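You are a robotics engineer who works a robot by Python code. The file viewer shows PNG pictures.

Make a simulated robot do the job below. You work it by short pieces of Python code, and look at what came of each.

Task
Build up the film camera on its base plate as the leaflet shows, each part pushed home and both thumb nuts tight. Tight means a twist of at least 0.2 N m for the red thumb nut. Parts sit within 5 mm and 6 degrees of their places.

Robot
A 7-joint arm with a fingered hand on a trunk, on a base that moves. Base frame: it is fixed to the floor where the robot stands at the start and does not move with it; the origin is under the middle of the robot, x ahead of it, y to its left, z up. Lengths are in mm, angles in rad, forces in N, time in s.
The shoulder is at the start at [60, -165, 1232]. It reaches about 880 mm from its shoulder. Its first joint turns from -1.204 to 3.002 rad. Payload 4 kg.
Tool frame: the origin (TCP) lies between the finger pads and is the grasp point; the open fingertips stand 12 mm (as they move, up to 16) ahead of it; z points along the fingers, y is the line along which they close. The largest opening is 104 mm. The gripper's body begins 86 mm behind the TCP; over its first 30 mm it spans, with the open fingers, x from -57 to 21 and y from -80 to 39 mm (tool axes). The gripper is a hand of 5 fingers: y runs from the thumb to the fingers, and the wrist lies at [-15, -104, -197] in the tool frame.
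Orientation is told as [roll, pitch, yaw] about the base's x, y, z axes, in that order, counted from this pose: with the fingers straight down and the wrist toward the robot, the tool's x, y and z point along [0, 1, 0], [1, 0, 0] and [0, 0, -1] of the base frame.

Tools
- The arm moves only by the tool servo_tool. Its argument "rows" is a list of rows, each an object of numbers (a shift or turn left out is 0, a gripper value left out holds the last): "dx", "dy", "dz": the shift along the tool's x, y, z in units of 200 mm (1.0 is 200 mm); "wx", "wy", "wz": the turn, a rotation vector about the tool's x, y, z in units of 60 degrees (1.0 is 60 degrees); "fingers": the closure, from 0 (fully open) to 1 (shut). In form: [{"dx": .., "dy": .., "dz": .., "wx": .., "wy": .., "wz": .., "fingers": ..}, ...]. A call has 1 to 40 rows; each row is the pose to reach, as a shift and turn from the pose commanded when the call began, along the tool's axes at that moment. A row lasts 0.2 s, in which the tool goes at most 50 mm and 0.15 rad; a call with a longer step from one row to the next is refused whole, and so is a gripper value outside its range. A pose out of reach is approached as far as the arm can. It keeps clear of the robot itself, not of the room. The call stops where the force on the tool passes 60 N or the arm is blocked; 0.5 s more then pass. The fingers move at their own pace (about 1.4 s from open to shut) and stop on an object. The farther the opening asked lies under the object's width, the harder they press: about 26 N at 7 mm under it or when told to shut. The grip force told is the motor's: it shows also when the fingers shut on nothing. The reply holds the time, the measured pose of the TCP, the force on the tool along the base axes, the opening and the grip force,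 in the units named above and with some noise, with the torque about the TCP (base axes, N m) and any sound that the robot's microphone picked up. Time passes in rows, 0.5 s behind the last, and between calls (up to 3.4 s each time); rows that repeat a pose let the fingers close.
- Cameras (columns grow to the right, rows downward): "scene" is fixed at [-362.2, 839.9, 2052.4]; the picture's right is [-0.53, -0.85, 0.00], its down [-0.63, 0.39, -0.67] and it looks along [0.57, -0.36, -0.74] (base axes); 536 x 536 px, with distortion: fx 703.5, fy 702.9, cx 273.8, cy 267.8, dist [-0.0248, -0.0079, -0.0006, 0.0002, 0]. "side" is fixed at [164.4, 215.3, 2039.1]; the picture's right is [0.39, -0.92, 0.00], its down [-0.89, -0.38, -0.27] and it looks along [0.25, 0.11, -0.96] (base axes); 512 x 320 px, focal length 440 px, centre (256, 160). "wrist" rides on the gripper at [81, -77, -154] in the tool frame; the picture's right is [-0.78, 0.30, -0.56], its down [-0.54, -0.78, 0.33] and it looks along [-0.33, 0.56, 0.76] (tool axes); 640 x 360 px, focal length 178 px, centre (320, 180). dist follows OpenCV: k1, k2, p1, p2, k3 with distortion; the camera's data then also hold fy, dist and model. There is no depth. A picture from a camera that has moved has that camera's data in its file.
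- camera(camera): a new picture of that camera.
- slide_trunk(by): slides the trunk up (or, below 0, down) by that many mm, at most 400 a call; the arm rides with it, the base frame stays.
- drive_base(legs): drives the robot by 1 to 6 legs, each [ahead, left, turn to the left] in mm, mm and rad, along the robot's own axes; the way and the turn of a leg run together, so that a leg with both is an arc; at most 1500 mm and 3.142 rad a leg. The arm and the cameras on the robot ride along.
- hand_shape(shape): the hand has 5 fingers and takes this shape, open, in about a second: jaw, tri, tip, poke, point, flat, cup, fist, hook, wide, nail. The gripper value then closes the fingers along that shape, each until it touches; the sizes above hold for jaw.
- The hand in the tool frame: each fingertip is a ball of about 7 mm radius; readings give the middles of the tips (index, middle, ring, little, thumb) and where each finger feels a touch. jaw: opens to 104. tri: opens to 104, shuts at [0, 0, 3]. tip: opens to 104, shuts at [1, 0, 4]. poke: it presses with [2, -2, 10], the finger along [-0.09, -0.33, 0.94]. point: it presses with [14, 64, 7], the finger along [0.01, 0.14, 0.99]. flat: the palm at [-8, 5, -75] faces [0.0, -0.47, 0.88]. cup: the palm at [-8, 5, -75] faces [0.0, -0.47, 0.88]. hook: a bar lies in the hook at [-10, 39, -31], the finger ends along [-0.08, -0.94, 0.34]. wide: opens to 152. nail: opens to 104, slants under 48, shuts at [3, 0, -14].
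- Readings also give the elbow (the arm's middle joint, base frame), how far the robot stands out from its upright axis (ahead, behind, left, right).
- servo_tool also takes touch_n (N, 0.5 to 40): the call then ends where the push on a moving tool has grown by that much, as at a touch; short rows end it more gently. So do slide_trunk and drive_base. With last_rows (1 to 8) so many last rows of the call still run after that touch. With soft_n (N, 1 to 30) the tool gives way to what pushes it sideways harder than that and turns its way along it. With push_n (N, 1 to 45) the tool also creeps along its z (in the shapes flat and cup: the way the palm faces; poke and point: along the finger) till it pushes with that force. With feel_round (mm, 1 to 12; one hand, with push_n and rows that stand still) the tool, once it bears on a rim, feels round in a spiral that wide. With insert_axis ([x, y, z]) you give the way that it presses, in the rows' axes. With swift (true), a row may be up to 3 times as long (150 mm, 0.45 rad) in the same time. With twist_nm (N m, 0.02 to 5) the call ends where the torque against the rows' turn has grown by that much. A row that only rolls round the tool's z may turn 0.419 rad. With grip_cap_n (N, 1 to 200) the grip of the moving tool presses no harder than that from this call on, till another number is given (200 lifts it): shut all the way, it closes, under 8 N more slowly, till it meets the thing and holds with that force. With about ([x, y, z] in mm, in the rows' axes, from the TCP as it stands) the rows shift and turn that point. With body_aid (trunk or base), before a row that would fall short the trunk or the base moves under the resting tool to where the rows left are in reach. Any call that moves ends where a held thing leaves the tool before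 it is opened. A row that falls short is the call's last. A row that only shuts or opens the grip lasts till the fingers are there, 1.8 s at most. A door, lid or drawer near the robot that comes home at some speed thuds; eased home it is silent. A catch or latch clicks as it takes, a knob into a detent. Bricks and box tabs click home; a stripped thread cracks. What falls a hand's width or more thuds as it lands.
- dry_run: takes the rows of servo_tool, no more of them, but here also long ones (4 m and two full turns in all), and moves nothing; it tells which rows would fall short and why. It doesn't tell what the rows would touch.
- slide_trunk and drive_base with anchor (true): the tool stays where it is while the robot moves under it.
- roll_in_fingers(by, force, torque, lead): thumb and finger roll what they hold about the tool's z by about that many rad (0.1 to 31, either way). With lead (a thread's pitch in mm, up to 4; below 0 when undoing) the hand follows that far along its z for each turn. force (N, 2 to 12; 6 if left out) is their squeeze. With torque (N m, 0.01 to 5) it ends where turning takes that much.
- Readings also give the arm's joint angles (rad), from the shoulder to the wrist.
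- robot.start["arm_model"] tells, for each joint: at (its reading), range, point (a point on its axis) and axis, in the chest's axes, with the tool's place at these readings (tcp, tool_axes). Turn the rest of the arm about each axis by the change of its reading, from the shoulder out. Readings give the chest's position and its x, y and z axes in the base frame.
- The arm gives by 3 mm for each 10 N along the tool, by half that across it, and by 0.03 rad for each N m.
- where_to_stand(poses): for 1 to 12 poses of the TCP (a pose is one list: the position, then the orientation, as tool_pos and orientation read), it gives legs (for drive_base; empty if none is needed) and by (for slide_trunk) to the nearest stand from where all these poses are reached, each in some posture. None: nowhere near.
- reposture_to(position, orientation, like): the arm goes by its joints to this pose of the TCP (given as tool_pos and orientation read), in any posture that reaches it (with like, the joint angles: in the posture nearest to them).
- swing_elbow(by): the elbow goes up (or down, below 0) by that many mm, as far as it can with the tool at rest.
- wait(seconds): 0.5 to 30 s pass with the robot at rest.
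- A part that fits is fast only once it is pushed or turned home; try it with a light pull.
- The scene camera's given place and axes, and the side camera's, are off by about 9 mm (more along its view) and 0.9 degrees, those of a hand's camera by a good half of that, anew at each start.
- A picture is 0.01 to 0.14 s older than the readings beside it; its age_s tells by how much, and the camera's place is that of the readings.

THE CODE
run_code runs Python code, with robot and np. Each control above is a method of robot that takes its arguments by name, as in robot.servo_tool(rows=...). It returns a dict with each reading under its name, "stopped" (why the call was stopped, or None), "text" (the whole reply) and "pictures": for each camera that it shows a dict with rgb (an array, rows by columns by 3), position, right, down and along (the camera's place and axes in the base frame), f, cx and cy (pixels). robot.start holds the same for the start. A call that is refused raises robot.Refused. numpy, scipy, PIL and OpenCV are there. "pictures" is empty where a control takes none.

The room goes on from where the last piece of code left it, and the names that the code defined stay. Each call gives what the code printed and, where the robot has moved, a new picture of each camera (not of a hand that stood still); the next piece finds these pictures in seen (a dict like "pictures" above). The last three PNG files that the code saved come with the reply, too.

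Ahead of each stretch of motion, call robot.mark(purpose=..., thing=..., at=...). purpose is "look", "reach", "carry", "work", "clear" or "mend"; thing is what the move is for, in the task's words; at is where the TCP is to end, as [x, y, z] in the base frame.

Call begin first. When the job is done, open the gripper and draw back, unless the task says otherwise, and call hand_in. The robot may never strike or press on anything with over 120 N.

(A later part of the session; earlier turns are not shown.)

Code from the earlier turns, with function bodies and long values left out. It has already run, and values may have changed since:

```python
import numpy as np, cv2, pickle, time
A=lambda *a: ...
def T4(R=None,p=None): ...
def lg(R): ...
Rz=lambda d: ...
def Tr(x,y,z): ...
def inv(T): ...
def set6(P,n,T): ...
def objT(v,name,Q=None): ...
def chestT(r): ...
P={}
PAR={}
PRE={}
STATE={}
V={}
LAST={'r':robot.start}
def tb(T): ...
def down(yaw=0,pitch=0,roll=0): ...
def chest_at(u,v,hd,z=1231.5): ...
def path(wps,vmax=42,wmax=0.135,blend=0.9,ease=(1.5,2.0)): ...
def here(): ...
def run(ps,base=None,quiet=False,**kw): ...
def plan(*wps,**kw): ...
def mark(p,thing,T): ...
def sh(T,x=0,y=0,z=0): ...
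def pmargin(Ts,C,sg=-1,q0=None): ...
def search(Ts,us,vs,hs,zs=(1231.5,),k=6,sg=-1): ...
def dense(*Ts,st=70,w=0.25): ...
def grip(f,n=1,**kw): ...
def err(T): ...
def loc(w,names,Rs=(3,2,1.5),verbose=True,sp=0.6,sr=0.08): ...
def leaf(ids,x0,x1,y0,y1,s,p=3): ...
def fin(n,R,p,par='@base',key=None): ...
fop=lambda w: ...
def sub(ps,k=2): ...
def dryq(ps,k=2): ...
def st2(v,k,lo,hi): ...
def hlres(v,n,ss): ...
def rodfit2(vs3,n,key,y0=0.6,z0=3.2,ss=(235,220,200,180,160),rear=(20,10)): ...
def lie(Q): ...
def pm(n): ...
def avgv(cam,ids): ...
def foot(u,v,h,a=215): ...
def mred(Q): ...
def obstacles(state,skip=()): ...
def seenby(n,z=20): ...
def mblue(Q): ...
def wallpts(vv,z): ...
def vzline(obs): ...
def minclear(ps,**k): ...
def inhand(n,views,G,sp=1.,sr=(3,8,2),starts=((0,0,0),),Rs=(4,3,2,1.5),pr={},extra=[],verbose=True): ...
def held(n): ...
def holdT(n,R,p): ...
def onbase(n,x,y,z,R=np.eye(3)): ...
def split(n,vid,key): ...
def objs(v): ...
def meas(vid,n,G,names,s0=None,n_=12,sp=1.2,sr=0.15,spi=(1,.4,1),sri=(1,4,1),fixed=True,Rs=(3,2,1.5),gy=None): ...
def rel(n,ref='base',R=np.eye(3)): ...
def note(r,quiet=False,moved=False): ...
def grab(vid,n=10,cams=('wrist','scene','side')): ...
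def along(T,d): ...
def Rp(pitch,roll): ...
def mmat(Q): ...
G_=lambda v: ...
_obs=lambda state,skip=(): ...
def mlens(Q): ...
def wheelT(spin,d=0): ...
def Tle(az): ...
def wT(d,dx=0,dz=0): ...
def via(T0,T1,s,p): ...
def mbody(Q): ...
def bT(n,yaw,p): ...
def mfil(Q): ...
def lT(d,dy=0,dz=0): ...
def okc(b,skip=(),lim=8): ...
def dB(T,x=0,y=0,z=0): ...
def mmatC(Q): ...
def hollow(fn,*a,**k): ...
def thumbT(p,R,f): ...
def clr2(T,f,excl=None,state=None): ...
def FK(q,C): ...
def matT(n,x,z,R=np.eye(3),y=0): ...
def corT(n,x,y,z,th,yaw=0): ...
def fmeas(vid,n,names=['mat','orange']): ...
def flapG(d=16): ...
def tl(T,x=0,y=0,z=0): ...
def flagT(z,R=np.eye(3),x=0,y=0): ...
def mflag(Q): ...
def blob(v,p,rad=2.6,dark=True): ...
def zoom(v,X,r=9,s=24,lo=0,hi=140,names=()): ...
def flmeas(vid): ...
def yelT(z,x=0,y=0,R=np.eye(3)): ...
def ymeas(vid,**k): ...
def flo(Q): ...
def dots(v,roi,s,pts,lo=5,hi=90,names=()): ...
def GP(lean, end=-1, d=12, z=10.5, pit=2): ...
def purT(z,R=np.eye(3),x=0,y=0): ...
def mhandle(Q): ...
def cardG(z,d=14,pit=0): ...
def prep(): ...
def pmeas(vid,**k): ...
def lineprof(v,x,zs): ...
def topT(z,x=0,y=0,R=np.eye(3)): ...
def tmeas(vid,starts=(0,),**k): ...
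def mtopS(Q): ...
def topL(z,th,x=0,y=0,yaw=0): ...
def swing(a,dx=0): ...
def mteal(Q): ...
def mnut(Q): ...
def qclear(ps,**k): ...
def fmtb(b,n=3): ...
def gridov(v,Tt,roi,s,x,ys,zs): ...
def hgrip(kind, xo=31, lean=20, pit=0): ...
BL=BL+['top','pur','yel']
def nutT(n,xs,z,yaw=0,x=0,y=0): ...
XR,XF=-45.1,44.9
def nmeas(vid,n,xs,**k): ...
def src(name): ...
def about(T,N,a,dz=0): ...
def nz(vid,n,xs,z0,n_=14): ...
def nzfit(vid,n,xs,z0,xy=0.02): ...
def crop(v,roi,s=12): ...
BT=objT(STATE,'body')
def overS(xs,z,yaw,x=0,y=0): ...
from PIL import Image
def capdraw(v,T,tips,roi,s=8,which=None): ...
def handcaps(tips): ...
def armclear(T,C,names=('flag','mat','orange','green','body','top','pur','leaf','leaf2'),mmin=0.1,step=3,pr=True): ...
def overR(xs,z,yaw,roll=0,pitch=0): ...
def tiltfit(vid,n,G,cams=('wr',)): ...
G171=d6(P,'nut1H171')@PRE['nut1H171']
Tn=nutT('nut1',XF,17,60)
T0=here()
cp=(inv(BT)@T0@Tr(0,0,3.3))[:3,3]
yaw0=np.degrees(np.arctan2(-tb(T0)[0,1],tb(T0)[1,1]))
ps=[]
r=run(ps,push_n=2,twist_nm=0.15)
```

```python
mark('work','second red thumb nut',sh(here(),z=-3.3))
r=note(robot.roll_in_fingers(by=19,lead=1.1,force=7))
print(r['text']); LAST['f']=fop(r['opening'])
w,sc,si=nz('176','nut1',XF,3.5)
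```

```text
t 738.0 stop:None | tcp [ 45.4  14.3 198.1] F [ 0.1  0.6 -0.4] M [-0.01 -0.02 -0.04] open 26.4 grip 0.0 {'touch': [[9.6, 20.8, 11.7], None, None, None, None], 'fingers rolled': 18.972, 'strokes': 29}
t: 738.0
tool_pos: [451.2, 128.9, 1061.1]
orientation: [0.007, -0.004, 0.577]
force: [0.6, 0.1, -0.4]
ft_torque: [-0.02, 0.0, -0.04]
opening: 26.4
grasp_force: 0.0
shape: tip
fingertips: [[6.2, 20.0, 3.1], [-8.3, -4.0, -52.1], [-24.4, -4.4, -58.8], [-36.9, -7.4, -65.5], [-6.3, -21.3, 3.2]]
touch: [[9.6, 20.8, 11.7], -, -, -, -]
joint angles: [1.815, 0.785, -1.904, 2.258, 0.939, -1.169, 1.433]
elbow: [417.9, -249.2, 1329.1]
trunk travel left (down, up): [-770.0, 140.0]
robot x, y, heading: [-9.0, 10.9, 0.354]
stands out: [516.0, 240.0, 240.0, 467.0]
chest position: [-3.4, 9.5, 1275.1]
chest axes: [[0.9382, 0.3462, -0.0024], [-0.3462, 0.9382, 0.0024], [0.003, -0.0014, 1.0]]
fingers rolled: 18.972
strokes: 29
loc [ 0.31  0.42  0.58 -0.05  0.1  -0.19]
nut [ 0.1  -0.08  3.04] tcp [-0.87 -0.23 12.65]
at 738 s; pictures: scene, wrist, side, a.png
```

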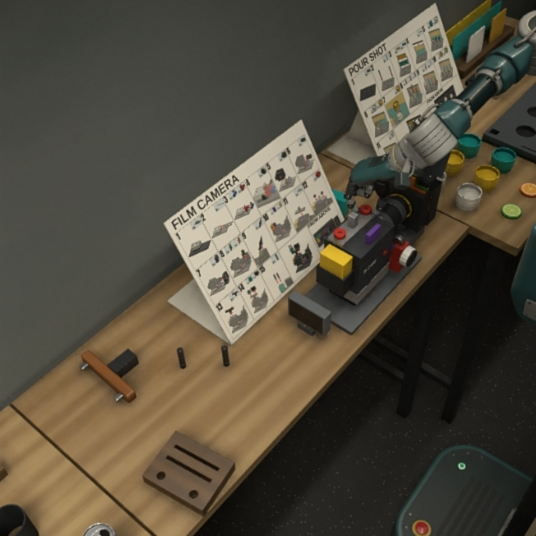

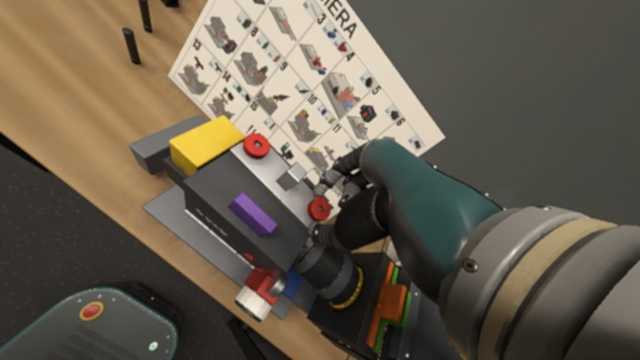

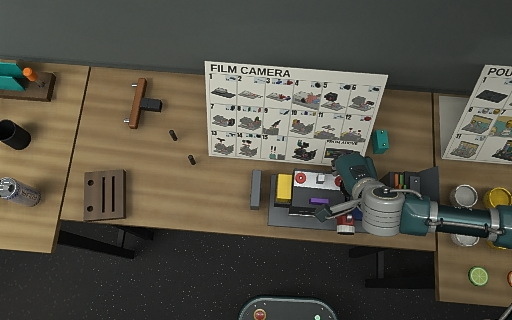

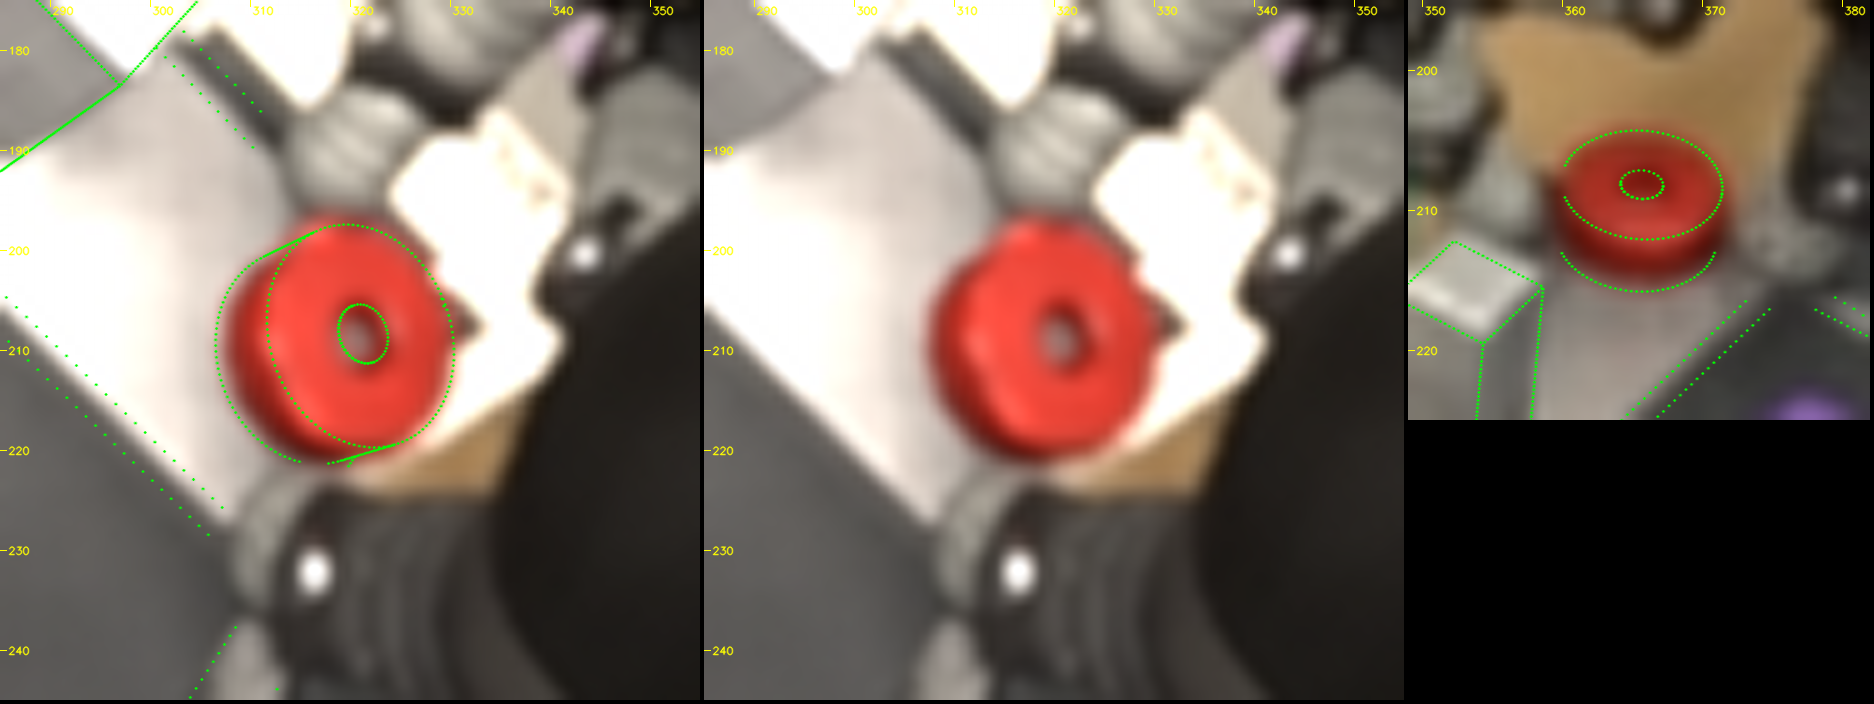

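```python
T1=overS(XF,14.3,15)
mark('work','second red thumb nut',overS(XF,14,-55))
r=run([(T1,fop(29)),(T1,1.0),(T1,1.0)],grip_cap_n=14)
print(r['fingertips'])
T0=here(); N0=BT@Tr(XF,17.9,120)
ps=[(about(T0,N0,a),1.0) for a in np.linspace(5,70,14)]
r=run(ps,twist_nm=0.2)
print(r['fingertips'],r['ft_torque'],r['orientation'],r.get("joints allow a turn about the tool's z of"))
```

```text
t 740.5 stop:None | tcp [ 46.5  15.1 199.3] F [-0.8 -1.8  0.3] M [0.02 0.03 0.05] open 15.4 grip 13.3 {'mean force': [-0.6, 0.23, 0.23], 'touch': [[0.4, 12.3, 3.4], None, None, None, [-0.1, -11.6, 2.9]]}
[[0.1, 15.7, 4.1], [-8.2, -2.3, -57.5], [-25.5, -5.9, -65.3], [-36.8, -6.0, -70.4], [0.1, -18.1, 2.6]]
t 743.6 stop:None | tcp [ 47.4  13.  198.9] F [-2.   3.9  1.6] M [0.03 0.01 0.09] open 15.1 grip 13.9 {'touch': [[0.5, 12.0, 3.8], None, None, None, [-0.6, -11.0, 2.7]]}
[[0.1, 15.7, 4.1], [-8.2, -2.3, -57.5], [-24.9, -4.3, -64.9], [-36.8, -6.0, -70.4], [-1.5, -15.8, 3.0]] [0.02, -0.02, 0.09] [-0.004, 0.0, -0.648] [1.047, -5.236]
at 744 s; pictures: scene, wrist, side
```

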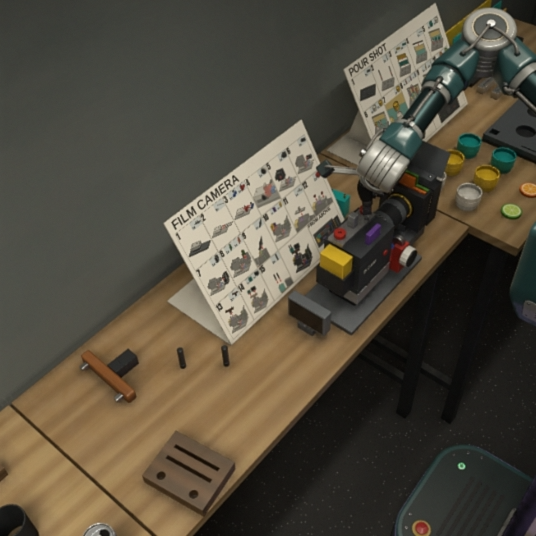

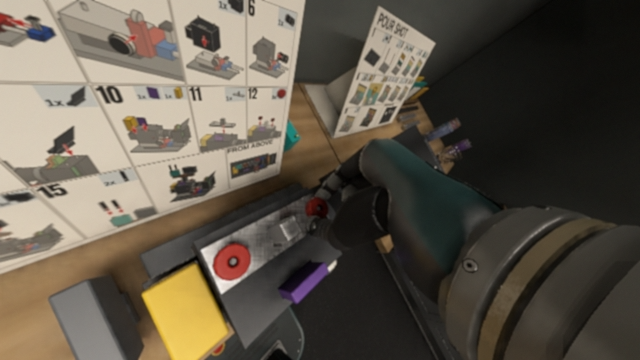

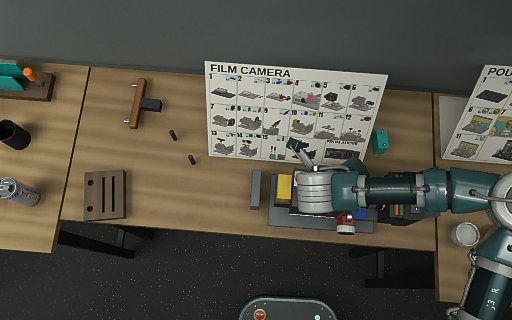

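```python
T0=sh(here(),x=-1.0,y=1.6); N0=BT@Tr(XF,17.9,120)
ps=[(T0,1.0)]+[(about(T0,T0,a),1.0) for a in np.linspace(2.5,20,8)]
print(fmtb(qclear([(ps[-1][0],fop(17))],skip=('nut1',))))
mark('work','second red thumb nut',ps[-1][0])
r=run(ps,twist_nm=0.27,grip_cap_n=200)
print(r['fingertips'],r['ft_torque'])
```

```text
top 3(idx), body 6(thumb)
t 745.7 stop:None | tcp [ 46.6  14.5 199.3] F [ 0.4 -0.7  2.1] M [ 0.05 -0.02  0.11] open 13.7 grip 25.7 {'touch': [[-0.3, 12.5, 3.9], None, None, None, [-1.7, -11.3, 2.6]]}
[[1.3, 14.9, 4.5], [-8.2, -2.3, -57.5], [-24.6, -3.6, -65.8], [-36.8, -6.0, -70.4], [-2.7, -16.3, 2.9]] [0.0, -0.05, 0.11]
at 746 s; pictures: scene, wrist, side
```

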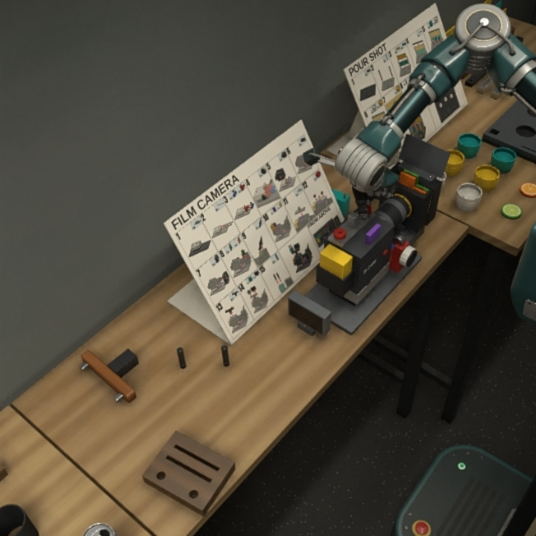

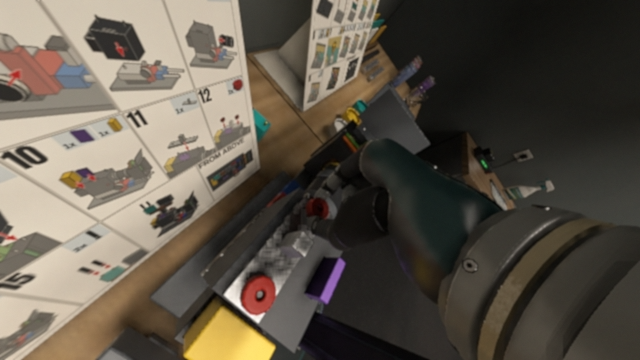

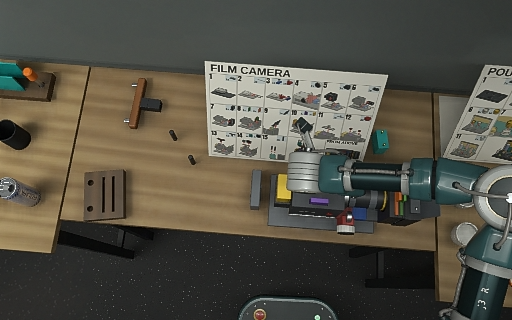

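```python
mark('work','second red thumb nut',overS(XF,14,35))
grip(fop(28))
T0=here()
ps=[(sh(about(T0,T0,-110*s),x=0.5*s,y=-1.8*s),fop(29)) for s in (np.sin(np.linspace(-np.pi/2,np.pi/2,18))[1:]+1)/2*0.35+0.65*np.linspace(0,1,18)[1:]]
print(max(np.linalg.norm(lg(inv(a[0])@b[0])) for a,b in zip(ps,ps[1:])))
r=run(ps)
w,sc,si=nz('177','nut1',XF,2.8)
print(r.get("joints allow a turn about the tool's z of"))
```

```text
t 747.2 stop:None | tcp [ 46.2  14.1 198.9] F [ 0.3 -1.7  0.9] M [-0.01  0.03  0.05] open 26.2 grip 0.1 {'mean force': [-0.16, -0.89, 0.6], 'touch': [None, None, None, None, [2.3, -38.9, -15.7]]}
0.1354063817302087
t 751.1 stop:None | tcp [ 46.1  12.9 199.2] F [ 0.4 -0.  -0.7] M [ 0.03 -0.01  0.01] open 25.9 grip 0.0 
loc [ 0.18  0.5   0.01 -0.06  0.16 -0.07]
nut [ 0.12 -0.14  2.57] tcp [-0.01 -1.16 14.43]
[2.618, -0.349]
at 751 s; pictures: scene, wrist, side, a.png
```

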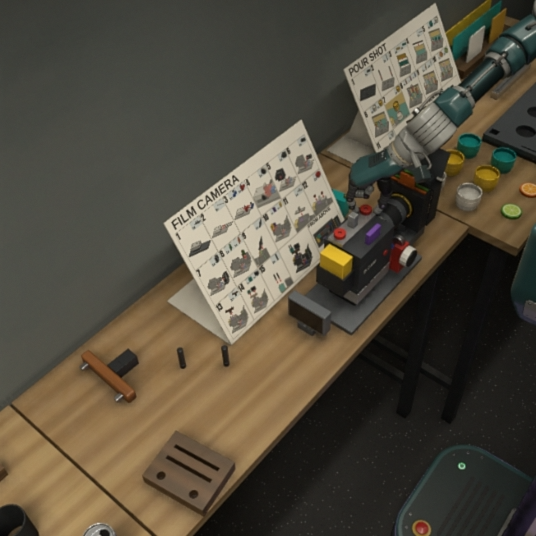

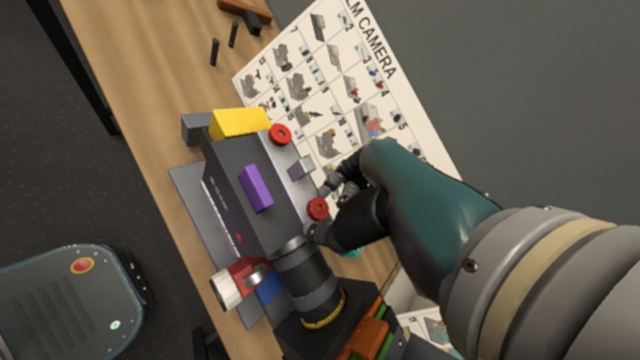

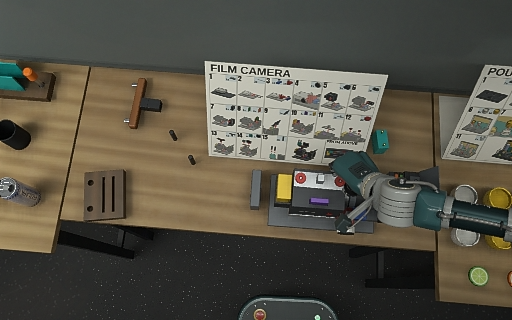

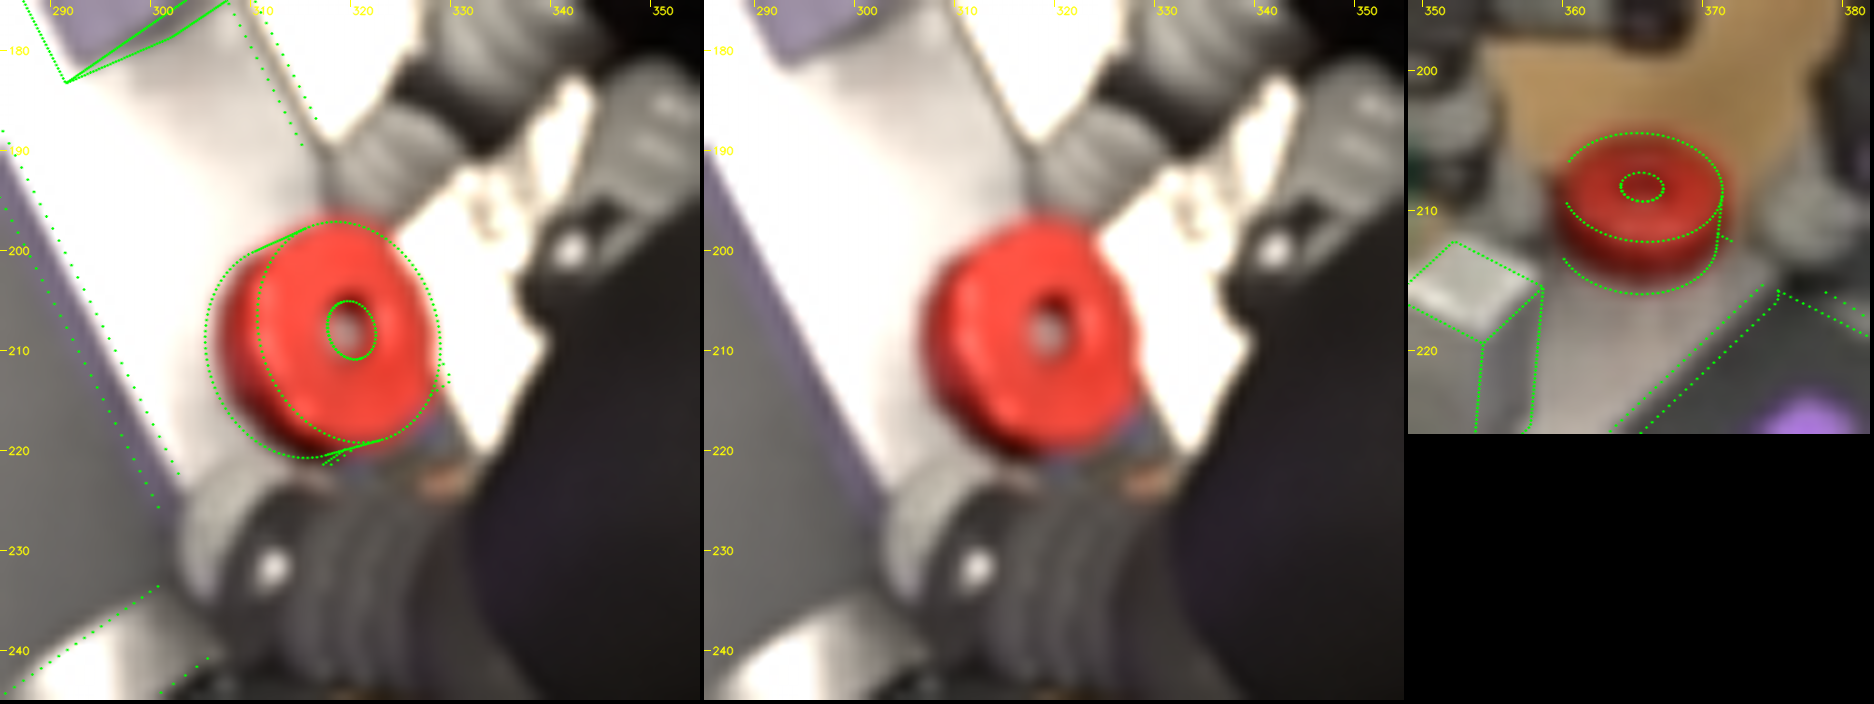

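```python
T0=sh(here(),y=0.8)
mark('work','second red thumb nut',overS(XF,14,-65))
r=run([(T0,1.0),(T0,1.0)]); print(r['fingertips'])
T0=here()
ps=[(sh(about(T0,T0,100*s),x=-0.6*s,y=1.2*s),1.0) for s in np.linspace(0,1,19)[1:]]
r=run(ps,twist_nm=0.3)
print(r['fingertips'],r['ft_torque'],r['orientation'])
```

```text
t 752.6 stop:None | tcp [ 45.8  14.4 199.1] F [0.7 0.1 0.2] M [ 0.06  0.04 -0.05] open 14.0 grip 25.7 {'touch': [[1.0, 11.0, 3.6], None, None, None, [0.1, -11.9, 3.2]]}
[[1.6, 15.0, 4.0], [-8.0, -4.5, -55.2], [-24.1, -7.1, -62.4], [-35.5, -7.9, -68.4], [1.0, -15.9, 3.2]]
t 758.4 stop:stopped in row 17: the torque grew by the amount asked; the commanded pose is now the measured one | tcp [ 46.3  14.4 199. ] F [ 3.6 -0.6  1.2] M [ 0.05 -0.03  0.27] open 12.4 grip 25.8 {'touch': [[-0.2, 10.8, 3.7], None, None, None, [0.7, -11.2, 3.0]], 'stopped in row 17': 'the torque grew by the amount asked; the commanded pose is now the measured one'}
[[0.0, 14.6, 4.0], [-7.9, -2.5, -57.7], [-25.3, -4.4, -65.1], [-37.2, -5.0, -69.8], [0.5, -17.8, 3.2]] [-0.01, -0.06, 0.27] [-0.016, -0.001, -0.572]
at 758 s; pictures: scene, wrist, side
```

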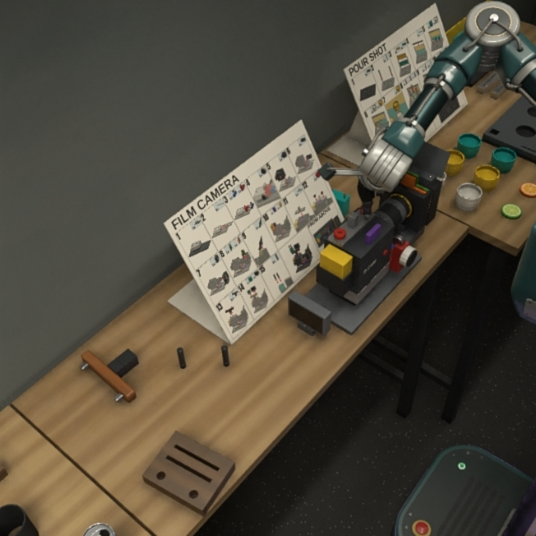

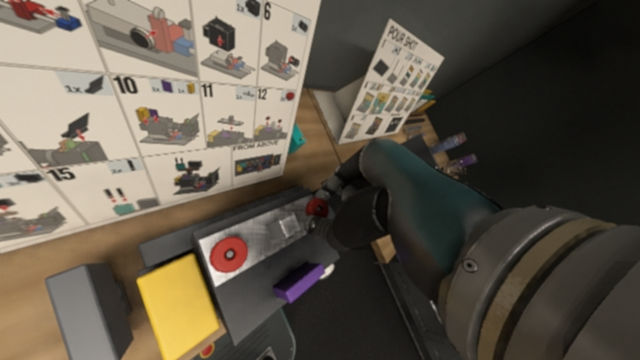

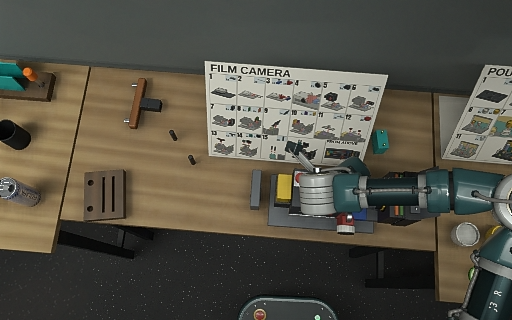

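```python
fin('nut1',np.eye(3),(XF,17.9,115.8+2.4),par='@body',key='nut1F')
T0=here(); C=chestT(LAST['r'])
Tr1=overS(XR,22,-12)
pl=lambda T0: path([(T0,fop(29)),(overS(XF,30,-48),fop(32),9),(overS(XF-14,58,-40),fop(34),20),(overS(XR+14,58,-20),fop(34),30),(overS(XR,40,-12),fop(33),20),(Tr1,fop(32),10)])
ps=pl(T0)
print(len(ps),fmtb(qclear(ps[1:],lim=20)),dryq(ps,1),pmargin(dense(Tr1,overS(XR,14,-60)),C))
for p in ps: print(np.round((inv(BT)@p[0])[:3,3]-A(0,17.9,115.8)),fmtb(qclear([p],lim=12,arm=False)))
```

```text
11 nut2 4(idx), nut1 4(idx), top 11(idx) OK 0.34367535003902017
[45.  0. 17.] nut1 3(idx), top 6(idx), body 12(idx)
[44.  0. 26.] nut1 4(idx), top 11(thumb)
[39.  0. 38.] top 12(thumb)
[29.  0. 50.] 
[12.  0. 56.] 
[-9.  0. 57.] 
[-28.   0.  52.] 
[-39.   0.  43.] 
[-44.  -0.  32.] nut2 9(idx)
[-45.   0.  24.] nut2 5(idx)
[-45.  -0.  22.] nut2 4(idx), top 11(idx)
at 758 s; pictures: scene, wrist, side
```

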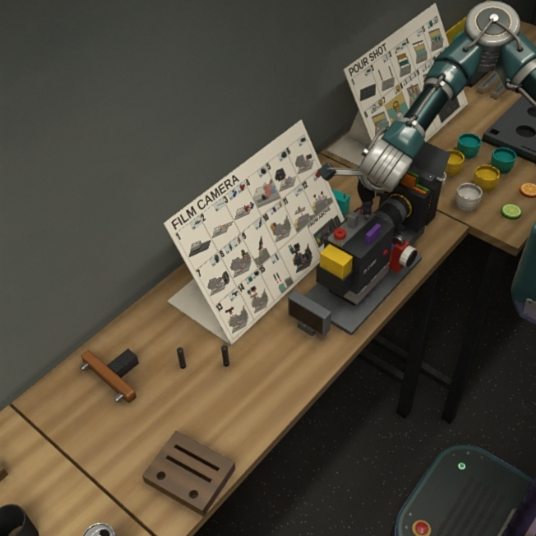

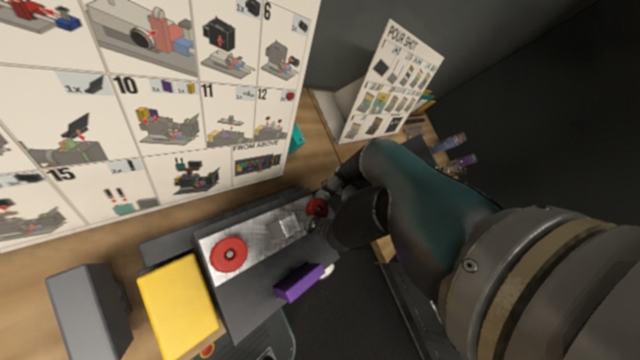

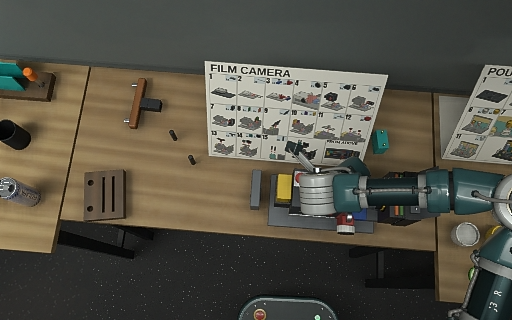

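```python
mark('clear','second red thumb nut',overS(XF,40,-45))
grip(fop(29))
Tr1=overS(XR,26,-8)
mark('reach','rear red thumb nut',overS(XR,14.5,-8))
T0=here()
ps=path([(T0,fop(29)),(overS(XF,30,-48),fop(32),9),(overS(XF-14,58,-40),fop(34),20),(overS(XR+14,58,-18),fop(34),30),(overS(XR,42,-8),fop(34),20),(Tr1,fop(34),10)])
r=run(ps)
w,sc,si=nz('178','nut2',XR,2.7)
```

```text
t 759.9 stop:None | tcp [ 46.5  14.  198.6] F [ 0.8  0.5 -0.7] M [ 0.01  0.02 -0.01] open 30.3 grip 0.1 {'mean force': [0.26, -0.71, 0.76]}
t 762.4 stop:None | tcp [-43.7  14.1 210.7] F [-0.1  0.6  0.1] M [ 0.02 -0.02  0.02] open 33.8 grip 0.1 
loc [ 0.61  0.65  0.43 -0.06  0.17 -0.19]
nut [ 0.25 -0.16  3.4 ] tcp [ 0.11  0.3  25.46]
at 762 s; pictures: scene, wrist, side, a.png
```

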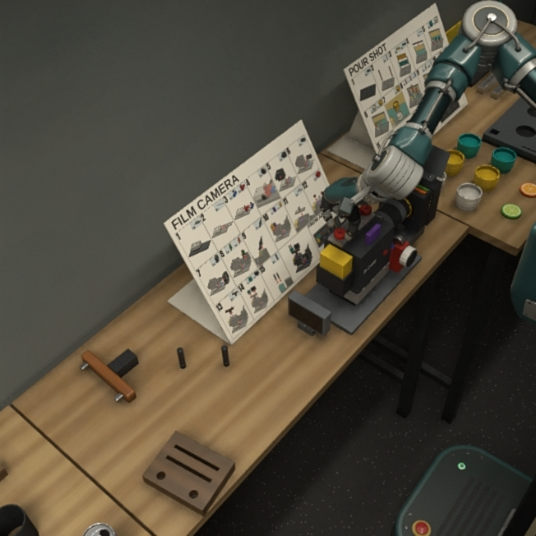

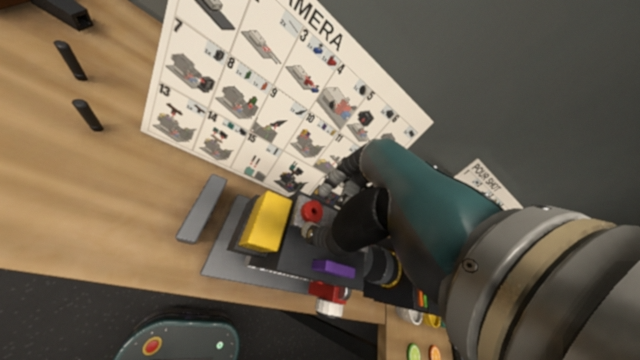

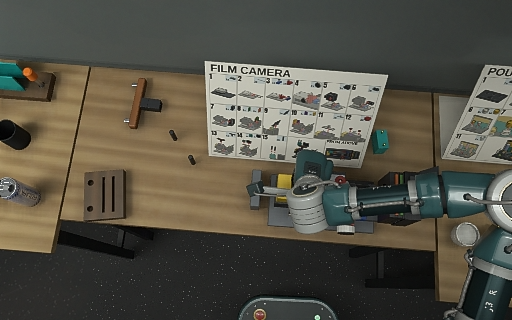

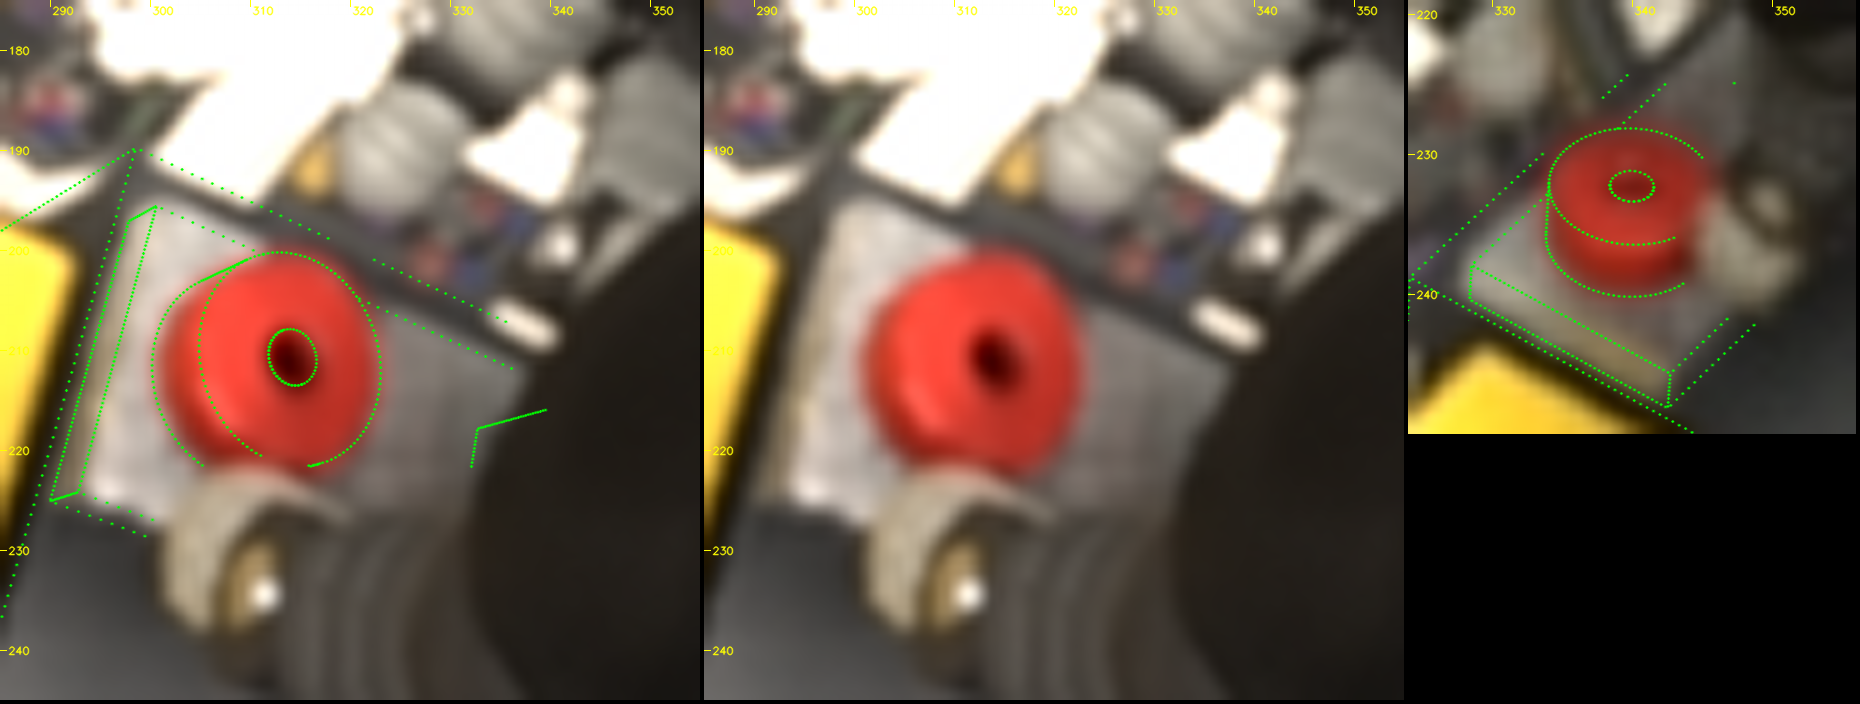

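```python
STATE['nut2']='nut2F'
T1=overS(XR,14.5,-8)
r=run(plan((T1,fop(30),7))+[(T1,1.0),(T1,1.0)]); print(r['fingertips'])
T0=here()
ps=[(sh(about(T0,T0,44*s),x=-0.3*s,y=0.6*s),1.0) for s in np.linspace(0,1,12)[1:]]
mark('work','rear red thumb nut',ps[-1][0])
r=run(ps,twist_nm=0.3)
print(r['fingertips'],r['ft_torque'],r['orientation'])
```

```text
t 765.1 stop:None | tcp [-44.9  15.5 199.3] F [ 1.1 -1.8 -0.8] M [-0.01 -0.04 -0.05] open 16.7 grip 25.8 {'mean force': [-0.91, -0.67, 0.13], 'touch': [[1.3, 12.7, 4.1], None, None, None, [0.3, -12.3, 3.5]]}
[[-0.3, 15.3, 4.4], [-7.4, -2.3, -54.7], [-24.1, -7.4, -61.5], [-36.1, -8.2, -68.1], [1.0, -16.0, 3.1]]
t 768.9 stop:stopped in row 11: the torque grew by the amount asked; the commanded pose is now the measured one | tcp [-43.7  15.7 198.7] F [-0. -2.  0.] M [0.   0.01 0.32] open 15.4 grip 25.8 {'touch': [[0.1, 12.3, 4.6], None, None, None, [-2.3, -11.3, 3.3]], 'stopped in row 11': 'the torque grew by the amount asked; the commanded pose is now the measured one'}
[[0.9, 14.0, 3.6], [-8.4, -1.7, -59.2], [-24.6, -5.6, -65.1], [-36.9, -4.5, -70.8], [-3.4, -15.9, 3.1]] [0.01, 0.0, 0.32] [-0.003, -0.003, -0.485]
at 769 s; pictures: scene, wrist, side
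```

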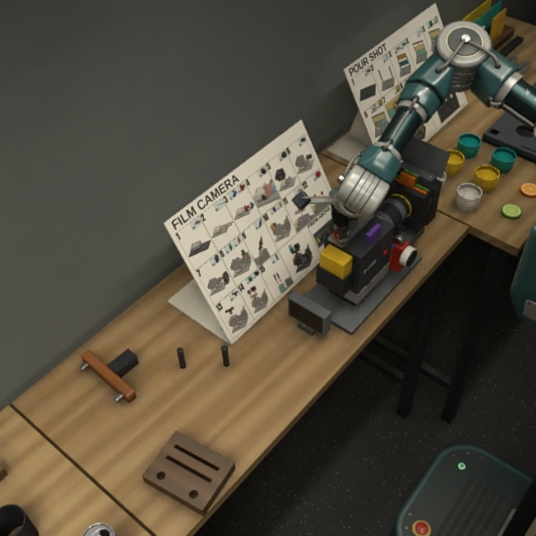

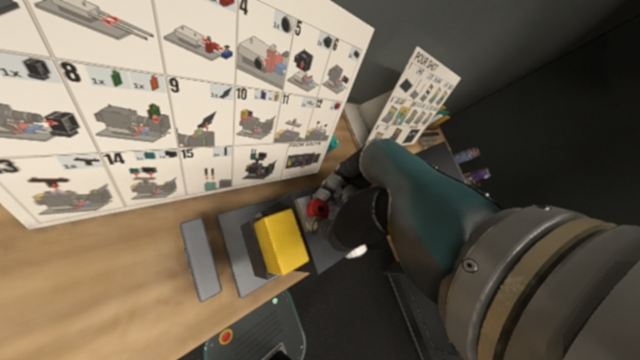

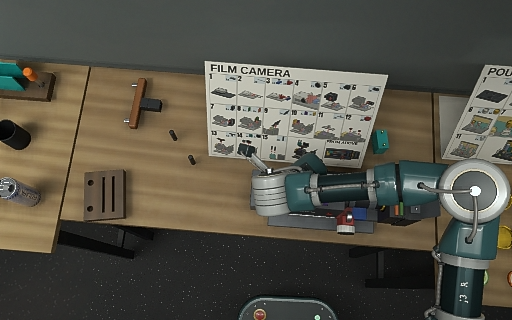

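```python
w,sc,si=grab('179',10); loc(w,BL+['mat','orange','flag'],sp=1.5,sr=0.2)
ids=[k for k in V if k[:2]=='wr']
Image.fromarray(leaf(ids,5,215,5,92,9)).save('a.png')
Image.fromarray(leaf(ids,205,420,5,92,9)).save('b.png')
```

```text
loc [ 0.44 -0.51 -0.21 -0.01  0.16 -0.31]
px/mm [0.96 1.08 1.25]
px/mm [1.06 1.19 1.58]
at 769 s; pictures: a.png, b.png
```

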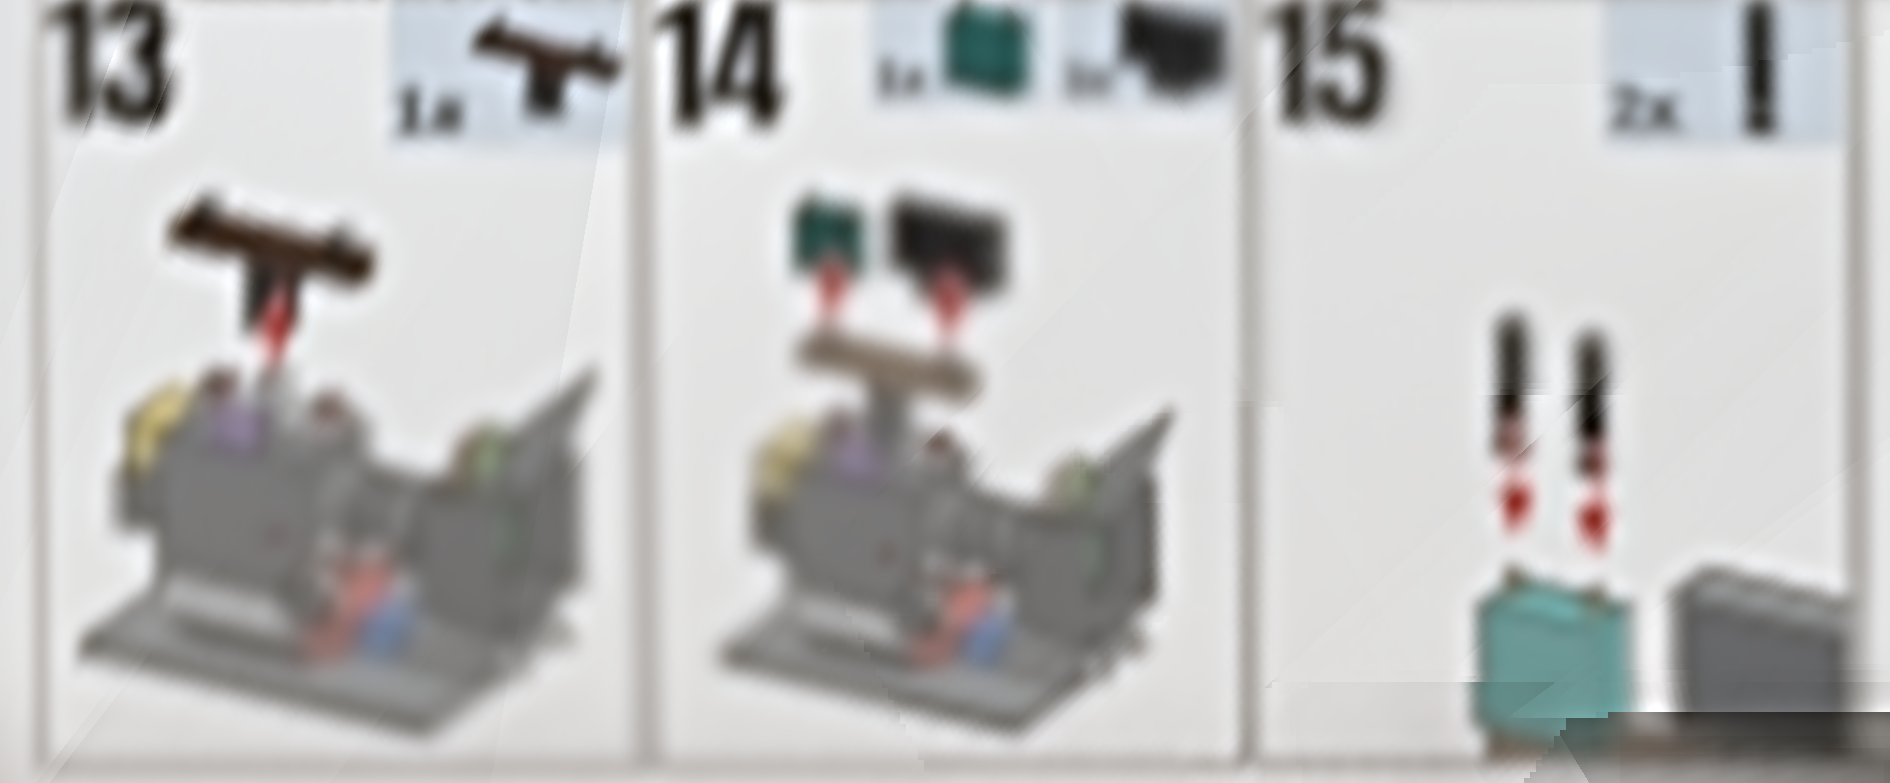

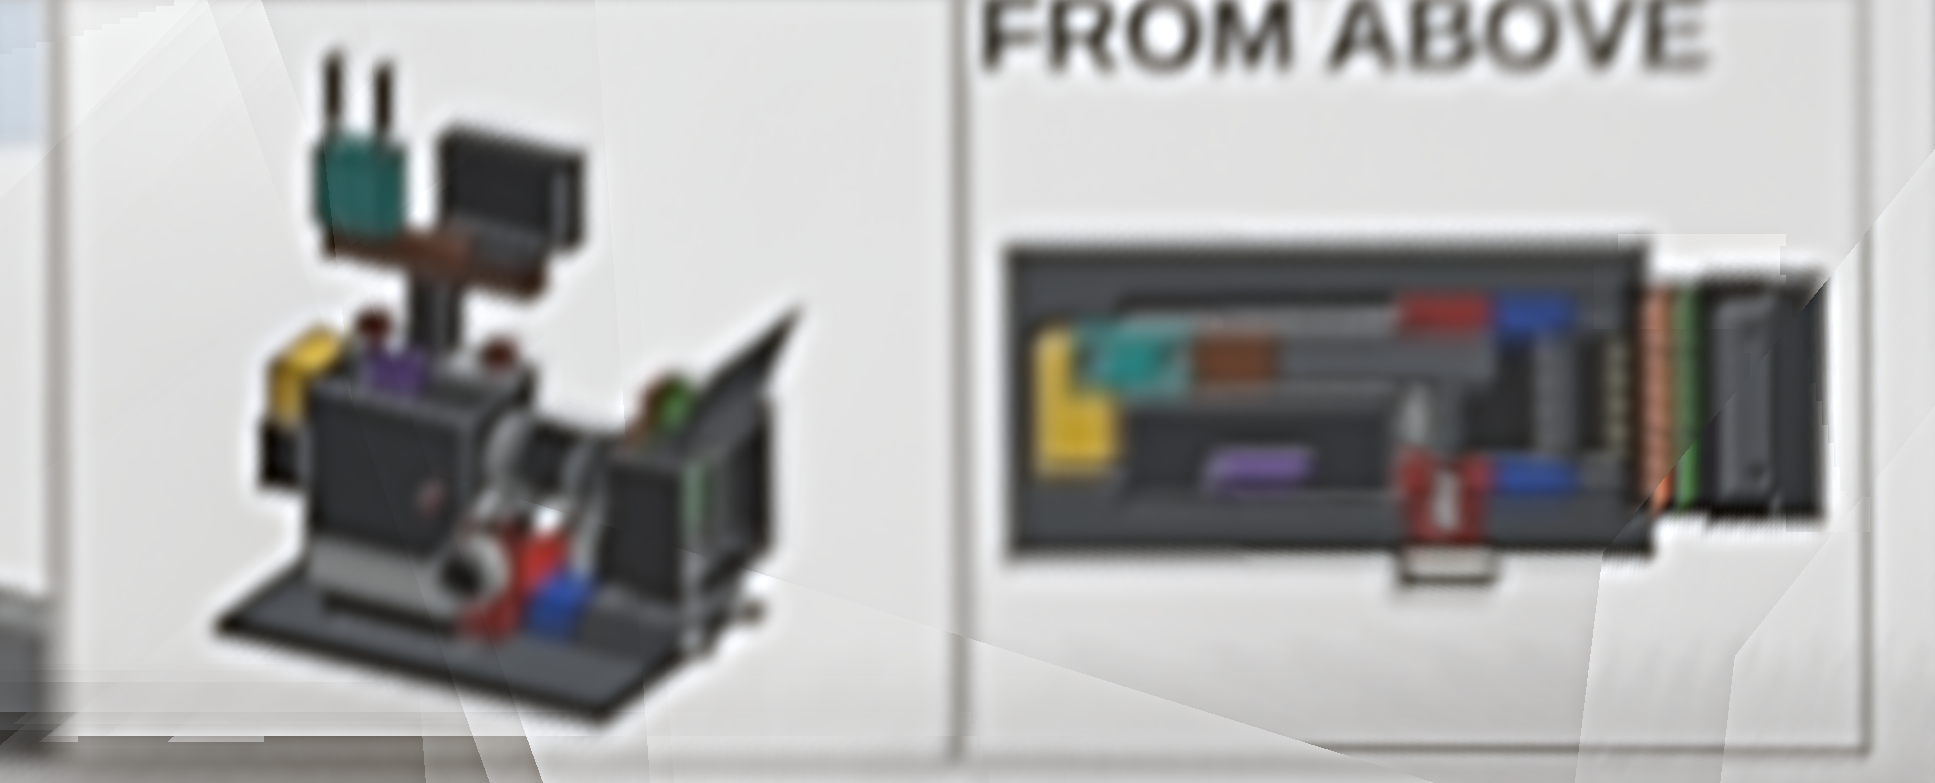

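```python
HF=BT@Tr(-0.1,17.9,115.8)
G=hgrip('A',xo=31,lean=20); Hp=objT(STATE,'handle')@G; Hq=HF@T4(Rz(180),(0,0,0))@G
print(np.round(tb(Hp),2)); print(np.round(tb(Hq),2))
print({k:round(v,1) for k,v in P.items() if k.startswith('h.') or k.startswith('hd.')})
print('pick',fmtb(qclear([(tl(Hp,0,0,-z),fop(40)) for z in (60,30,0)],skip=('handle',),shape='tri',arm=False,lim=30)))
print('pick self',fmtb(qclear([(sh(Hp,z=z),fop(40)) for z in (30,15,0)],shape='tri',arm=False,lim=30)))
print('place',fmtb(qclear([(sh(Hq,z=z),fop(20)) for z in (40,20,0)],skip=('handle',),shape='tri',arm=False,lim=30)))
seq=dense(sh(Hp,z=0),sh(Hp,z=120),sh(Hq,z=90,x=-120,y=-20),sh(Hq,z=40),Hq)
R=search(seq,[-400,-350,-300],[-430,-470],[92],[1231,1276,1180],k=8)
```

```text
[[  -0.05   -1.      0.02 -502.7 ]
 [  -0.94    0.05    0.34  211.85]
 [  -0.34    0.     -0.94   15.6 ]
 [   0.      0.      0.      1.  ]]
[[ -0.94   0.     0.34 -30.35]
 [  0.34   0.     0.94  11.53]
 [  0.     1.     0.   251.  ]
 [  0.     0.     0.     1.  ]]
{'h.l': 147.0, 'h.w': 26.0, 'h.z0': 53.0, 'h.z1': 73.0, 'h.px': -4.0, 'h.pl': 31.0, 'h.pw': 26.0, 'h.p1': -56.0, 'h.p2': 53.0, 'h.ph': 18.0, 'h.pr': 4.0, 'hd.a': 27.9, 'hd.b': 25.9, 'hd.hp': 56.3, 'hd.x0': -74.1, 'hd.x1': 73.3, 'hd.w': 24.5, 'hd.hb': 19.7, 'hd.p0': -57.2, 'hd.p1': 55.2, 'hd.ps': 8.6, 'hd.ph': 16.7, 'hd.hs': 16}
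pick table 2(idx)
pick self table 2(idx), handle 3(idx)
place nut2 15(thumb), pur 16(thumb), top 22(thumb)
0.13 u-300 v-470 h92 z1276 | 0.11 u-400 v-470 h92 z1276 | 0.11 u-350 v-470 h92 z1276 | 0.05 u-300 v-470 h92 z1231 | 0.04 u-300 v-430 h92 z1276 | 0.02 u-400 v-470 h92 z1231 | 0.02 u-350 v-470 h92 z1231 | 0.02 u-400 v-430 h92 z1276
at 769 s; pictures: none, as the robot has not moved
```

```python
print(np.degrees(np.linalg.norm(lg(inv(Hp)@Hq))))
for st in [(-350,-430,1231),(-350,-430,1276),(-350,-470,1276),(-300,-450,1231),(-300,-470,1200),(-400,-450,1231)]:
    Cc=chest_at(st[0],st[1],92,st[2]); print(st,round(pmargin([Hp],Cc),2),round(pmargin([Hq],Cc),2),round(pmargin([sh(Hq,z=45)],Cc),2),round(pmargin(seq,Cc),2),[round(float(t[1]),2) for t in pmargin.tr])
Cc=chest_at(-350,-450,92,1231); pmargin(seq,Cc)
for t,T in zip(pmargin.tr,seq): print(np.round(tb(T)[:3,3]),np.round(t[0],2),round(float(t[1]),2),np.round(t[2]))
```

```text
118.44317077868126
(-350, -430, 1231) 0.59 0.22 0.11 -0.09 [0.62, 0.68, 0.73, 0.54, 0.32, 0.16, 0.05, -0.02, -0.06, -0.09, -0.05, 0.07, 0.11]
(-350, -430, 1276) 0.51 0.34 0.22 0.01 [0.6, 0.68, 0.82, 0.57, 0.37, 0.22, 0.12, 0.06, 0.03, 0.01, 0.05, 0.02, 0.08]
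(-350, -470, 1276) 0.22 0.42 0.31 0.11 [0.37, 0.6, 0.83, 0.72, 0.5, 0.34, 0.24, 0.17, 0.13, 0.11, 0.15, 0.12, 0.17]
(-300, -450, 1231) 0.32 0.22 0.12 -0.01 [0.43, 0.51, 0.76, 0.67, 0.44, 0.27, 0.14, 0.07, 0.02, -0.01, 0.01, 0.05, 0.02]
(-300, -470, 1200) 0.23 0.2 0.11 -0.0 [0.32, 0.47, 0.73, 0.74, 0.49, 0.31, 0.17, 0.08, 0.03, -0.0, 0.01, -0.0, 0.05]
(-400, -450, 1231) 0.61 0.33 0.23 -0.03 [0.71, 0.76, 0.72, 0.57, 0.37, 0.21, 0.1, 0.04, -0.01, -0.03, 0.03, 0.04, -0.01]
[-503.  212.   83.] [ 1.37  0.18 -1.53  1.07  1.55 -0.78 -0.78] 0.58 [-157.  -53.  303.]
[-494.  207.  141.] [ 1.62  0.24 -1.8   1.22  1.77 -0.63 -0.66] 0.64 [-136.  -49.  382.]
[-453.  181.  164.] [ 1.66  0.48 -1.83  1.61  1.14 -0.47  0.  ] 0.74 [-59. -71. 391.]
[-413.  156.  188.] [ 1.57  0.68 -1.74  1.9   0.49 -0.56  0.55] 0.61 [   1. -102.  365.]
[-372.  130.  212.] [ 1.67  0.8  -1.92  2.12 -0.06 -0.72  1.12] 0.39 [  36. -129.  386.]
[-331.  105.  236.] [ 1.89  0.82 -2.26  2.29 -0.41 -1.04  1.55] 0.22 [  42. -142.  432.]
[-290.   79.  259.] [ 1.96  0.82 -2.45  2.4  -0.58 -1.39  1.71] 0.11 [  44. -147.  446.]
[-250.   54.  283.] [ 1.91  0.85 -2.5   2.48 -0.73 -1.69  1.74] 0.03 [  54. -153.  431.]
[-209.   28.  307.] [ 1.86  0.87 -2.53  2.52 -0.86 -1.97  1.75] -0.01 [  58. -155.  418.]
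[-168.    3.  331.] [ 1.46  1.08 -2.11  2.55 -1.12 -1.95  1.58] -0.03 [  99. -204.  338.]
[-116.   -3.  327.] [ 1.56  1.2  -2.27  2.51 -1.16 -2.    1.75] 0.0 [ 119. -237.  355.]
[-55.   7. 301.] [ 1.71  1.38 -2.47  2.4  -1.19 -1.86  2.  ] 0.09 [ 141. -295.  363.]
[-30.  12. 251.] [ 1.49  1.36 -2.39  2.25 -1.24 -1.9   2.13] 0.1 [ 139. -291.  347.]
at 769 s; pictures: none, as the robot has not moved
```

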